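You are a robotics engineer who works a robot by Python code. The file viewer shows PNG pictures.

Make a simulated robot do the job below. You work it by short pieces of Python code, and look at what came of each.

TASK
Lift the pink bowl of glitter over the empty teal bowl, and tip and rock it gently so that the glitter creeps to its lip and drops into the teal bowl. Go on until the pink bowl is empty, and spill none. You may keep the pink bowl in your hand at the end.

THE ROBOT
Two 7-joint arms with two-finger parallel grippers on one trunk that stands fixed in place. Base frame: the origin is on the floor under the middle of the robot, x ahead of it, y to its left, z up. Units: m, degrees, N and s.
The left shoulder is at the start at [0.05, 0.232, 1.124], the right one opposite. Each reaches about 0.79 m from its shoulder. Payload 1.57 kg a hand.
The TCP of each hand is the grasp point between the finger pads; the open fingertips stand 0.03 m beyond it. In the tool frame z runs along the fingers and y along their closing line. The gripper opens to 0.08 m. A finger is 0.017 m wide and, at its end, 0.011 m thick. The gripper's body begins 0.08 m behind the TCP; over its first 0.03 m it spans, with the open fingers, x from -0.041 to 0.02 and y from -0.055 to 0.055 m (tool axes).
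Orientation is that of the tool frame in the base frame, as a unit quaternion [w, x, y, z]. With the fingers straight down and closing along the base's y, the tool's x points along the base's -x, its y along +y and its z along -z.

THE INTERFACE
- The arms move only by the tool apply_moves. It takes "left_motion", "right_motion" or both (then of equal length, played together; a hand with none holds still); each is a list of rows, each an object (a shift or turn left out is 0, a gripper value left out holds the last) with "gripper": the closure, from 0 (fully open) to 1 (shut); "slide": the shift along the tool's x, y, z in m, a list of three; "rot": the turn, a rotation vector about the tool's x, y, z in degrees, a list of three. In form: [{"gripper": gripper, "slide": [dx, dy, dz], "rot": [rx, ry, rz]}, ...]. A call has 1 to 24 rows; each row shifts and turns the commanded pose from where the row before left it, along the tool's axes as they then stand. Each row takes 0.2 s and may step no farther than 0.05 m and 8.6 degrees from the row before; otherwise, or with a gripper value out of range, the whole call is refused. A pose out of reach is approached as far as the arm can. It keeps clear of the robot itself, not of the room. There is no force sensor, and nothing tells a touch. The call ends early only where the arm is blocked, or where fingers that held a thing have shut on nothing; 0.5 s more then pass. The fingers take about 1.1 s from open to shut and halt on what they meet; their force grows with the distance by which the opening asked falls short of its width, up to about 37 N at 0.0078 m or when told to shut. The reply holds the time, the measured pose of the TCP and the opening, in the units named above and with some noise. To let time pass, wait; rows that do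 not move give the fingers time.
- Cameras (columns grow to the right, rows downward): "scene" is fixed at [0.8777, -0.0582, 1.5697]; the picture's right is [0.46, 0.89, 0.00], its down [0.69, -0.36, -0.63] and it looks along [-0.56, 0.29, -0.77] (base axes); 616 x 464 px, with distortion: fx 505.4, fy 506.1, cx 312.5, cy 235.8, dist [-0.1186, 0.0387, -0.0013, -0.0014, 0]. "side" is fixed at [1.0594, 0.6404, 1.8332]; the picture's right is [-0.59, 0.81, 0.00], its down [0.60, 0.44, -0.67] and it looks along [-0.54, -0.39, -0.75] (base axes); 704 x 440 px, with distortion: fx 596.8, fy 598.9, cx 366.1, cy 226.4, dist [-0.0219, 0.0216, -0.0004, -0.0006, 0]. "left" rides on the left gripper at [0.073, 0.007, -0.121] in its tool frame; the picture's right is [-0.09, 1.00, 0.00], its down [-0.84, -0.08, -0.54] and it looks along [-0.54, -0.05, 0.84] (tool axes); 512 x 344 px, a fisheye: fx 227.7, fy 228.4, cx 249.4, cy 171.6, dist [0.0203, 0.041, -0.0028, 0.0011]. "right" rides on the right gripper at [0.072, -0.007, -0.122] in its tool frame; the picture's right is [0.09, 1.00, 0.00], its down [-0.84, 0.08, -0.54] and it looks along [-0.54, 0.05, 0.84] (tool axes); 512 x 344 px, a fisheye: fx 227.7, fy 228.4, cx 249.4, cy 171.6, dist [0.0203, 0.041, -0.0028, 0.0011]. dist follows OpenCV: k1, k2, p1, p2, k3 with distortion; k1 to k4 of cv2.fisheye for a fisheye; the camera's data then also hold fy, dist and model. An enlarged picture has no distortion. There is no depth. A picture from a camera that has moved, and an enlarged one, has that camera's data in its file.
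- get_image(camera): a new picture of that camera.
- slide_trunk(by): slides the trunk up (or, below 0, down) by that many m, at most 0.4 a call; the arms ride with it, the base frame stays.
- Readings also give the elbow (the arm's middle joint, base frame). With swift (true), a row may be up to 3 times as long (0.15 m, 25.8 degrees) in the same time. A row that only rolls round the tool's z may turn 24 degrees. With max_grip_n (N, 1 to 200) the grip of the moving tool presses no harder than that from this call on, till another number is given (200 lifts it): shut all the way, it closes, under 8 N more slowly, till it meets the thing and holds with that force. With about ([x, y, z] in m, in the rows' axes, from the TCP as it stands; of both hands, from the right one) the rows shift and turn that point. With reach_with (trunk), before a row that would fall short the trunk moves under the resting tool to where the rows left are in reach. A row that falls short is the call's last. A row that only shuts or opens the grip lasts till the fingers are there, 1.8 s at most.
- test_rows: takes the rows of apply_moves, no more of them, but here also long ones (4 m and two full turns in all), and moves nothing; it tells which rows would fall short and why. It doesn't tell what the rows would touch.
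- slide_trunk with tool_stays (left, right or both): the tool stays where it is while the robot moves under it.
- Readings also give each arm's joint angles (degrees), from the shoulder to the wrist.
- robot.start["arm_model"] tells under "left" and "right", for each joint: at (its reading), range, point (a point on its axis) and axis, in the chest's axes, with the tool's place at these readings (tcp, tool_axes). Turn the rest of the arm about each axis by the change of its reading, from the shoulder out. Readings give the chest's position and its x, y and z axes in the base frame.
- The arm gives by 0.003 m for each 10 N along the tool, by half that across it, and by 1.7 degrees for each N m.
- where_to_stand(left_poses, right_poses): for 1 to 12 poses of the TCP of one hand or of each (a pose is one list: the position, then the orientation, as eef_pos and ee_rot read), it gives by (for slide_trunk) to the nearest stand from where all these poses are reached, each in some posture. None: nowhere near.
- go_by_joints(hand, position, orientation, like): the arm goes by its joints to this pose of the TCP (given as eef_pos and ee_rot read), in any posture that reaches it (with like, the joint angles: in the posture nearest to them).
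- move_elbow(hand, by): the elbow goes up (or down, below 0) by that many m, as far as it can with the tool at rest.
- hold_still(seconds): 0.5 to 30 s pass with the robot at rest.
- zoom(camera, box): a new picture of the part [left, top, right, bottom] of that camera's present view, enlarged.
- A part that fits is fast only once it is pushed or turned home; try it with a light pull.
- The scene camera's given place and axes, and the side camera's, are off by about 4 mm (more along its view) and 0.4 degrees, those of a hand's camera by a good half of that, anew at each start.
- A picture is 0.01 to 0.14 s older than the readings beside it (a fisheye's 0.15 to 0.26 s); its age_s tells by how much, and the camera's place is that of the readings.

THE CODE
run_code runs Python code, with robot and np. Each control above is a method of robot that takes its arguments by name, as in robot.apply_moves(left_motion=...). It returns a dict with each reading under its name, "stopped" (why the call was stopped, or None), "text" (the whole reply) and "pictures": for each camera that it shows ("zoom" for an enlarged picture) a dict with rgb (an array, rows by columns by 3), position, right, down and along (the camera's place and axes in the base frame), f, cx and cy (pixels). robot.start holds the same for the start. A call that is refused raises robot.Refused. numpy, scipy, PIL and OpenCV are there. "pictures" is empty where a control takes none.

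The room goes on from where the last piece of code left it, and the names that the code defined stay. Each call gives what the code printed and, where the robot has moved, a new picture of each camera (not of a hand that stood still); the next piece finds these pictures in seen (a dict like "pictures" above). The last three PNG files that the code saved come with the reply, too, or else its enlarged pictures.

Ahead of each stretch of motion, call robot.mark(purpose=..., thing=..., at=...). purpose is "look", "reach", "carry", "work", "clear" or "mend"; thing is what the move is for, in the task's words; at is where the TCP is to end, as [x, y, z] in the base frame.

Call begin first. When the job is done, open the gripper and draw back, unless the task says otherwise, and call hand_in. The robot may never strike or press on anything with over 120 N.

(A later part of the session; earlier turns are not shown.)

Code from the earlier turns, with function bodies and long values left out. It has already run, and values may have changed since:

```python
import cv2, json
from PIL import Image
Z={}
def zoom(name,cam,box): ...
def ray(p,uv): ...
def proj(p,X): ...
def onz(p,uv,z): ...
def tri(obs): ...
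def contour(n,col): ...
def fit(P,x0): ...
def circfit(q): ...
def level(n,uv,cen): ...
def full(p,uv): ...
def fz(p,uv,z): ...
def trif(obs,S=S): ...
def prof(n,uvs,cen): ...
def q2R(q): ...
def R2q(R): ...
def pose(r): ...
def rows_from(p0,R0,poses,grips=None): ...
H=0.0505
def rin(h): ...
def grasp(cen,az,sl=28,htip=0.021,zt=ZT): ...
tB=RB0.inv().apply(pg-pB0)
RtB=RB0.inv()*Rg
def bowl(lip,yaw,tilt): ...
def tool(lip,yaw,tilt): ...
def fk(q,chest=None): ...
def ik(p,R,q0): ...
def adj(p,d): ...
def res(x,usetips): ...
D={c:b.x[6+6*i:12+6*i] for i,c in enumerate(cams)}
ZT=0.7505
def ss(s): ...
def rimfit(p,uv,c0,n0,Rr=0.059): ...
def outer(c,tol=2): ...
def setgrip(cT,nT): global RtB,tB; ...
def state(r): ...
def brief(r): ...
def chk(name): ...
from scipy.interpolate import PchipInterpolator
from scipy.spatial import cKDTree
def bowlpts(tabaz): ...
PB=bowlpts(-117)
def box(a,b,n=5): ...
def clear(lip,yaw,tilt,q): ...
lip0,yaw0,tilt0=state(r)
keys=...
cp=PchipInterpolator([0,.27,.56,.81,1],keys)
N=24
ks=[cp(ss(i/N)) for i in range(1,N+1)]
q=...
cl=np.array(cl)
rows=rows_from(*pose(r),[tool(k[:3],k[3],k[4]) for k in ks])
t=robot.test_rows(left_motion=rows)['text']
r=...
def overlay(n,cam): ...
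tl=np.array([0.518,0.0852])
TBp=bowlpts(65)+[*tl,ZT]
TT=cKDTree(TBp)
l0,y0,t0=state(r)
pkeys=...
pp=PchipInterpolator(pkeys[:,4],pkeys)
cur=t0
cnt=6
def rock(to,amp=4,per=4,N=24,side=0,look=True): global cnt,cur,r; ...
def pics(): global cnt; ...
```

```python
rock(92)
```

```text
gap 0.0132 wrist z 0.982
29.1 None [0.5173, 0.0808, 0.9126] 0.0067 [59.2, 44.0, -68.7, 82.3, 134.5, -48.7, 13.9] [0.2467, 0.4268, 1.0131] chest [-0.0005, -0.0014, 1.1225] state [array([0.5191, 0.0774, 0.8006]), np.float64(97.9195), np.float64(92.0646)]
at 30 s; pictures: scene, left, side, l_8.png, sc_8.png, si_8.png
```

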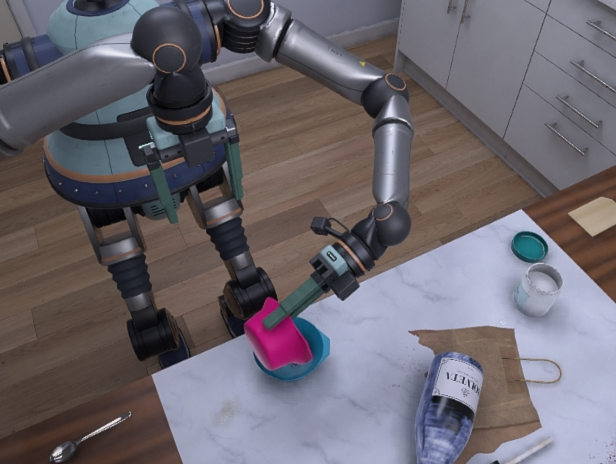

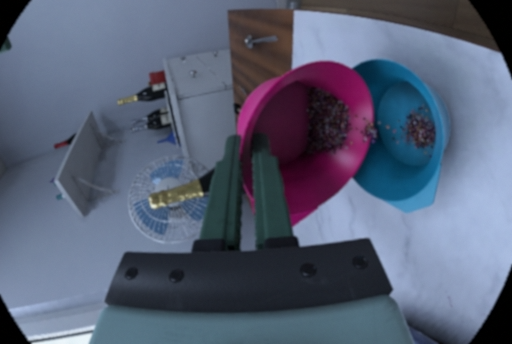

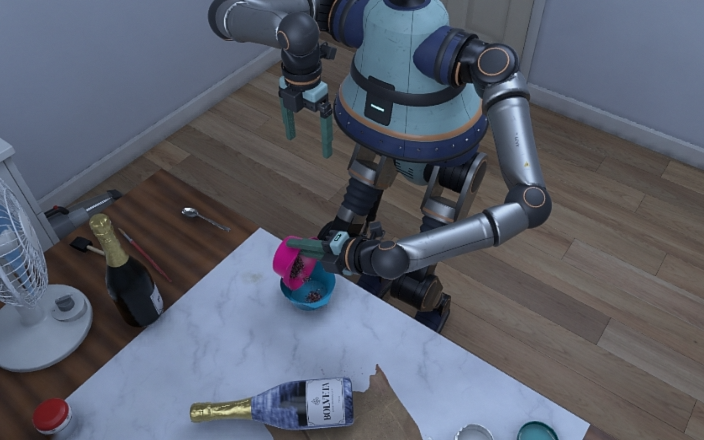

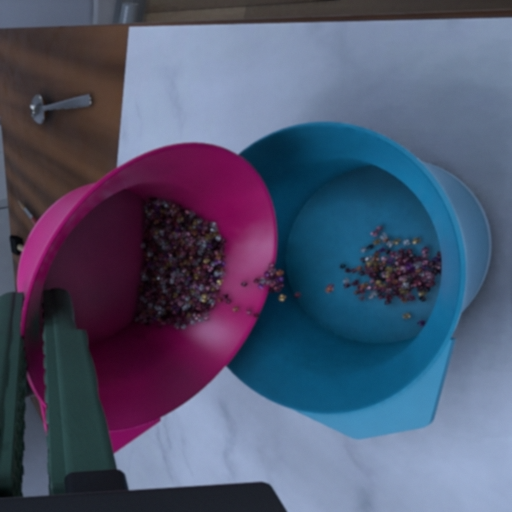

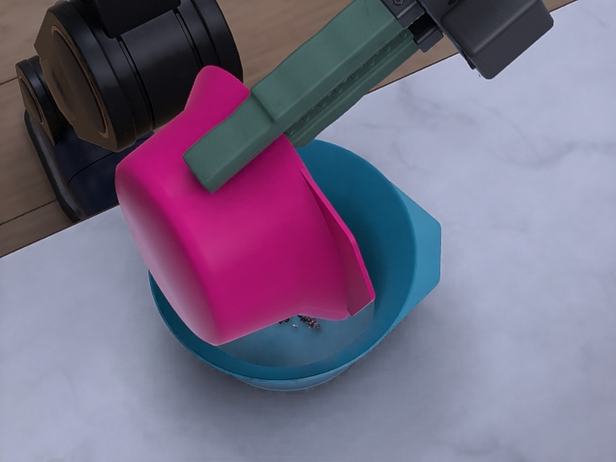

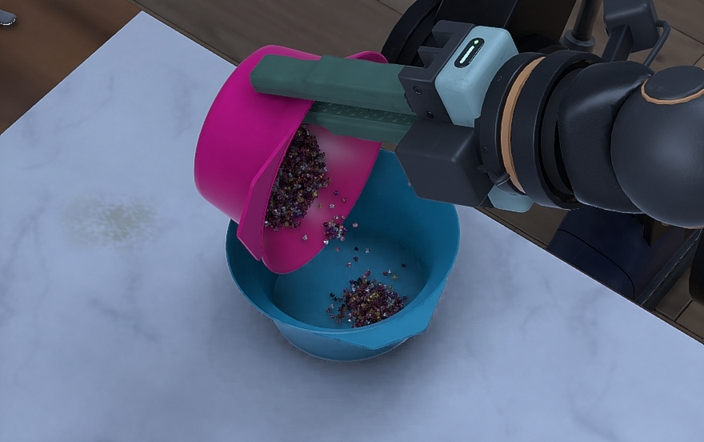

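```python
rock(104)
```

```text
gap 0.0164 wrist z 0.927
35.5 None [0.512, 0.1023, 0.9073] 0.0066 [44.9, 42.0, -53.2, 77.4, 140.5, -55.7, 0.6] [0.2199, 0.4145, 0.9703] chest [-0.0005, -0.0014, 1.1226] state [array([0.5186, 0.0761, 0.7986]), np.float64(98.04), np.float64(104.0762)]
at 36 s; pictures: scene, left, side, l_9.png, sc_9.png, si_9.png
```

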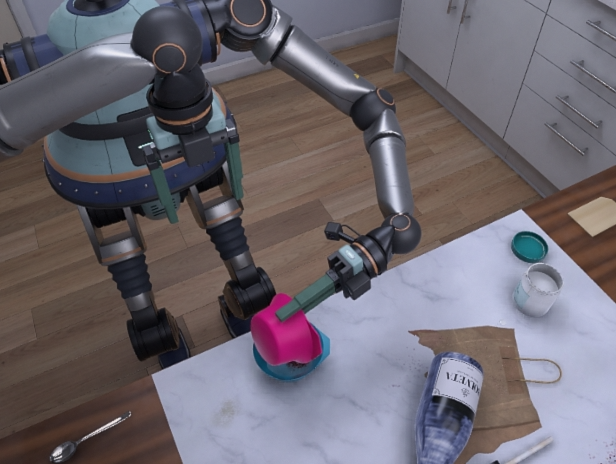

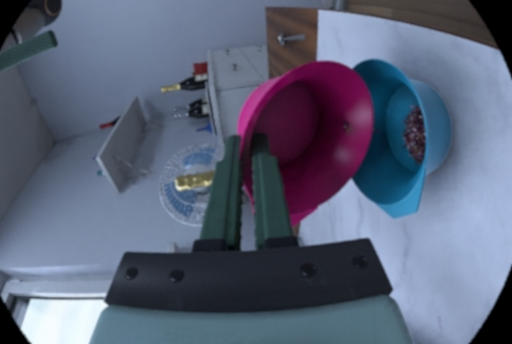

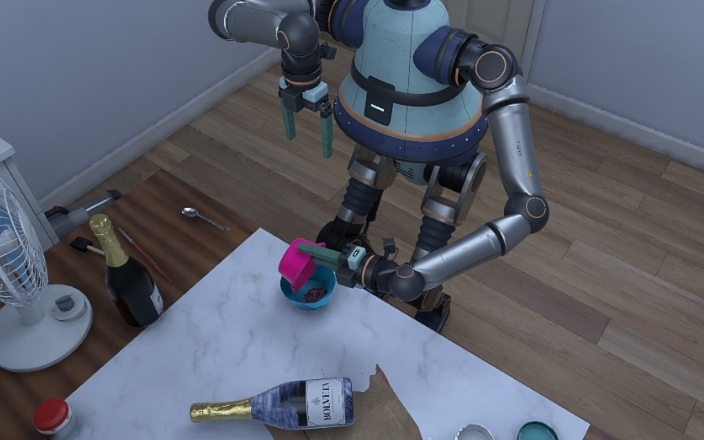

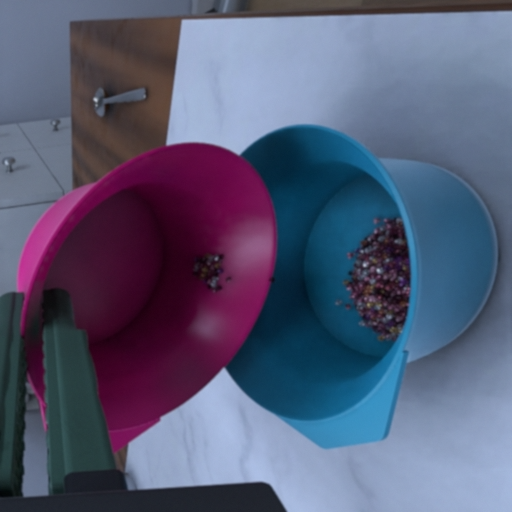

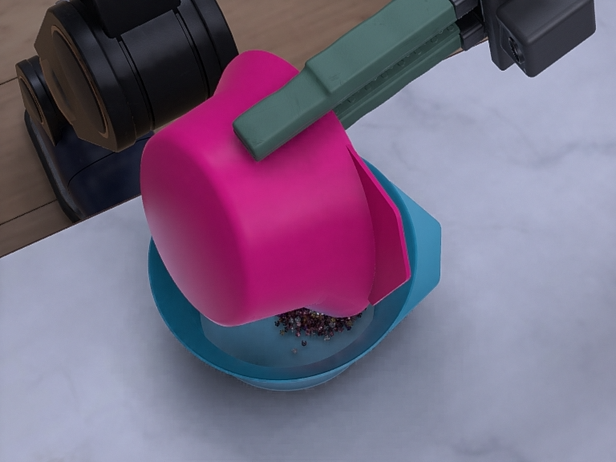

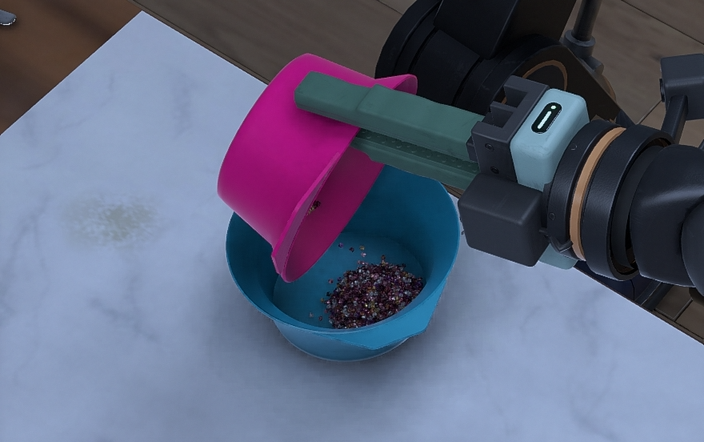

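```python
rock(114,N=16)
```

```text
gap 0.0197 wrist z 0.885
40.2 None [0.5113, 0.1243, 0.8959] 0.0066 [34.7, 35.2, -37.3, 69.3, 140.0, -66.9, -5.3] [0.2062, 0.3904, 0.9289] chest [0.0006, 0.0002, 1.1228] state [array([0.5189, 0.0794, 0.7936]), np.float64(98.0406), np.float64(114.1804)]
at 40 s; pictures: scene, left, side, l_10.png, sc_10.png, si_10.png
```

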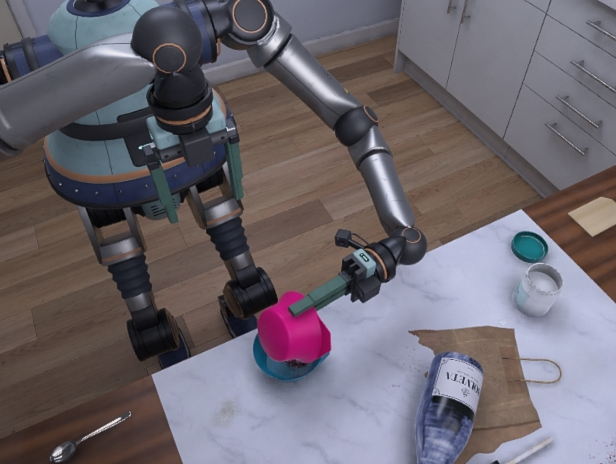

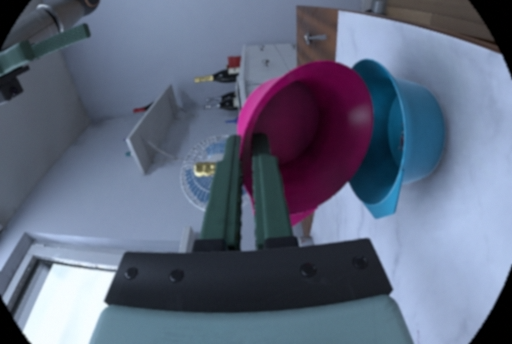

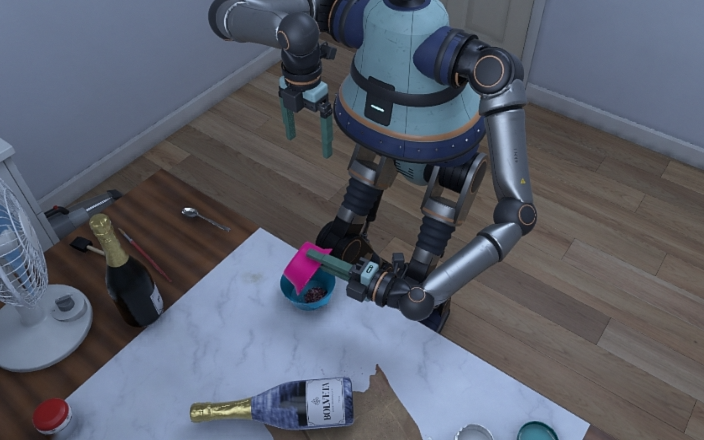

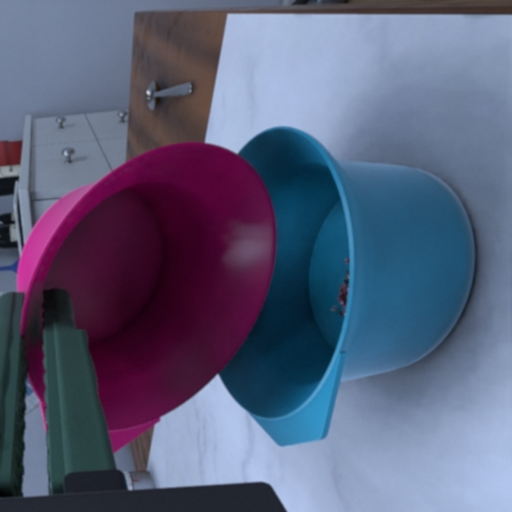

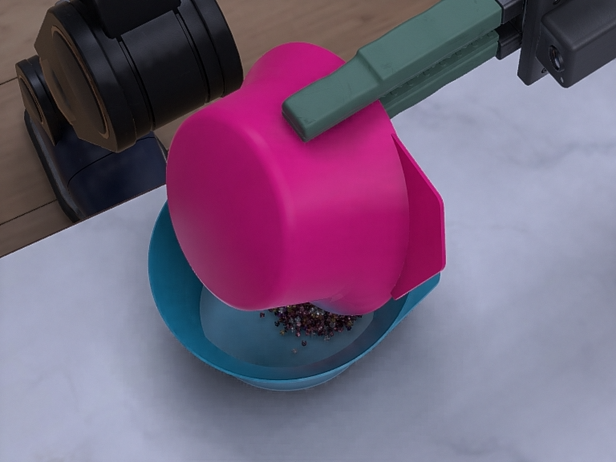

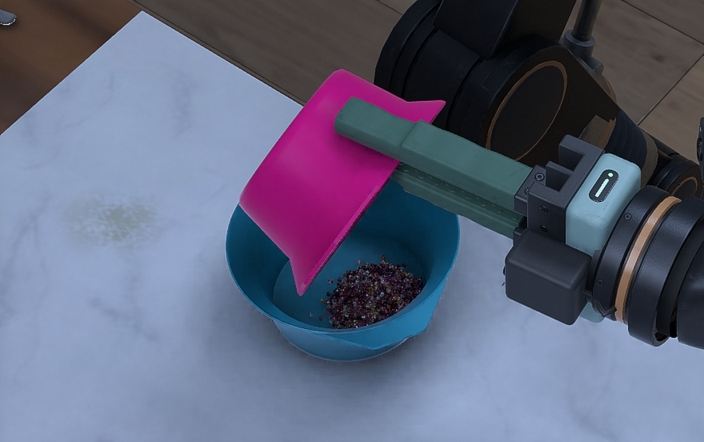

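```python
l0,y0,t0=state(r)
keys=np.array([[*l0,y0,t0],[.520,.086,.820,98,88],[.528,.135,.842,97,56],[.538,.235,.862,94,24],[.540,.335,.876,90,0]])
cp=PchipInterpolator([0,.24,.5,.77,1],keys)
q=np.array(r['left_joint angles']);N=24;ks=[cp(ss(i/N)) for i in range(1,N+1)];cl=[]
for k in ks:
    q,e=ik(*tool(k[:3],k[3],k[4]),q);cl.append(clear(k[:3],k[3],k[4],q))
cl=np.array(cl);print(cl.min(0),cl[-1])
rows=rows_from(*pose(r),[tool(k[:3],k[3],k[4]) for k in ks])
print(max(np.linalg.norm(w['rot']) for w in rows))
t=robot.test_rows(left_motion=rows)['text'];print(t)
if 'fall short' not in t and cl[:,0].min()>.013 and cl[:,1:4].min()>.025:
    robot.mark(purpose='clear',thing='pink bowl',at=tool(ks[-1][:3],*ks[-1][3:])[0].tolist())
    r=robot.apply_moves(left_motion=rows);brief(r)
    zoom('r_end','right',[205,80,335,200]);zoom('sc_end','scene',[215,280,375,420]);zoom('si_end','side',[255,240,425,375])
```

```text
[0.019 0.075 0.069 0.037 0.794] [0.078 0.079 0.08  0.099 0.826]
7.7249441235656615
every row is in reach
45.5 None [0.5389, 0.2226, 0.8764] 0.0066 [87.1, 23.5, -95.7, 69.5, 74.0, -99.0, 45.9] [0.3274, 0.3285, 1.1048] chest [-0.0001, -0.0011, 1.124] state [array([0.5412, 0.3346, 0.8766]), np.float64(89.8664), np.float64(0.0967)]
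r_end {'position': array([0.3393, 0.0221, 1.2233]), 'right': array([-9.290e-02,  9.956e-01, -2.000e-04]), 'down': array([0.837 , 0.0782, 0.5416]), 'along': array([ 0.5393,  0.0502, -0.8406]), 'f': 823.7, 'cx': 170.8, 'cy': 383.9, 'age_s': 0.191, 'rgb': (512, 512, 3)}
sc_end {'position': array([ 0.8777, -0.0582,  1.5697]), 'right': array([0.4594, 0.8882, 0.    ]), 'down': array([ 0.6872, -0.3555, -0.6336]), 'along': array([-0.5628,  0.2911, -0.7737]), 'f': 1624.9, 'cx': 365.1, 'cy': -142.1, 'age_s': 0.081, 'rgb': (462, 616, 3)}
si_end {'position': array([1.0594, 0.6404, 1.8332]), 'right': array([-0.5885,  0.8085,  0.    ]), 'down': array([ 0.6029,  0.4388, -0.6663]), 'along': array([-0.5387, -0.3921, -0.7457]), 'f': 1954.8, 'cx': 437.4, 'cy': -44.5, 'age_s': 0.103, 'rgb': (442, 704, 3)}
at 45 s; pictures: scene, left, side, r_end.png, sc_end.png, si_end.png
```

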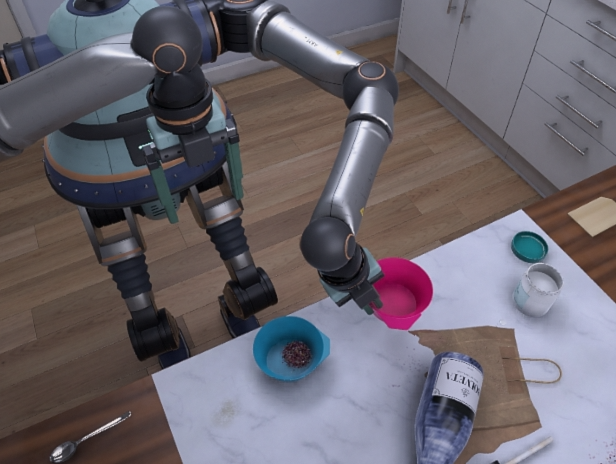

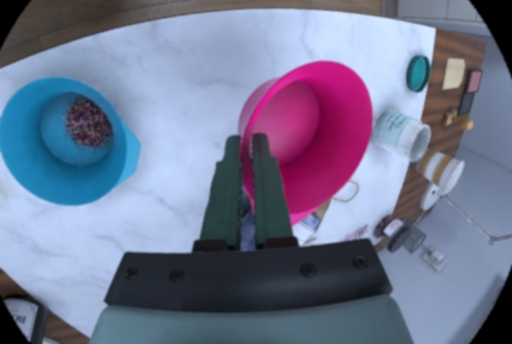

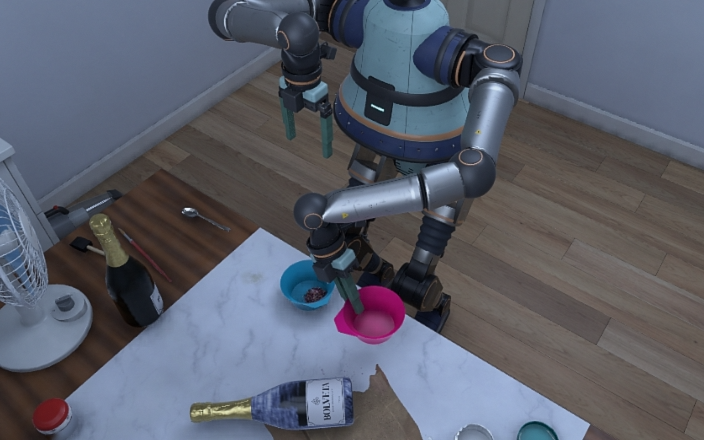

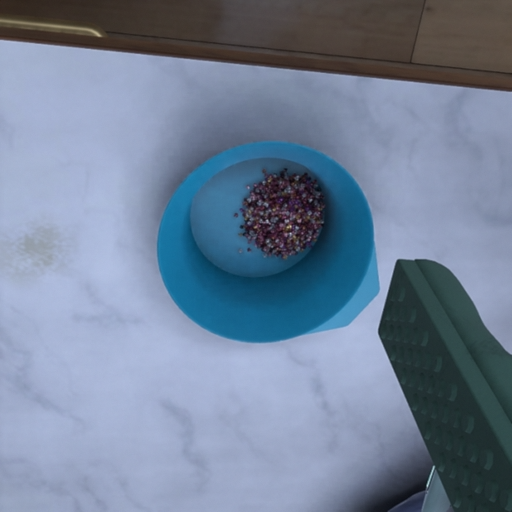

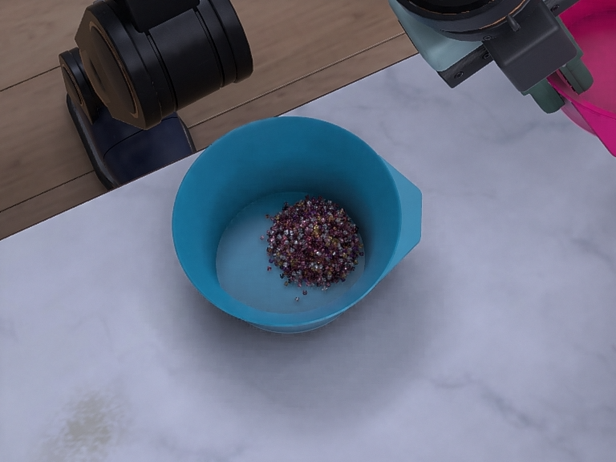

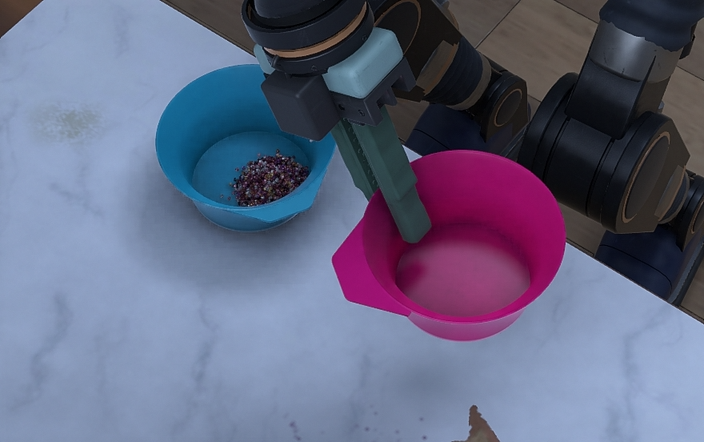

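Request:
hand_in()

```text
Handed in.
```

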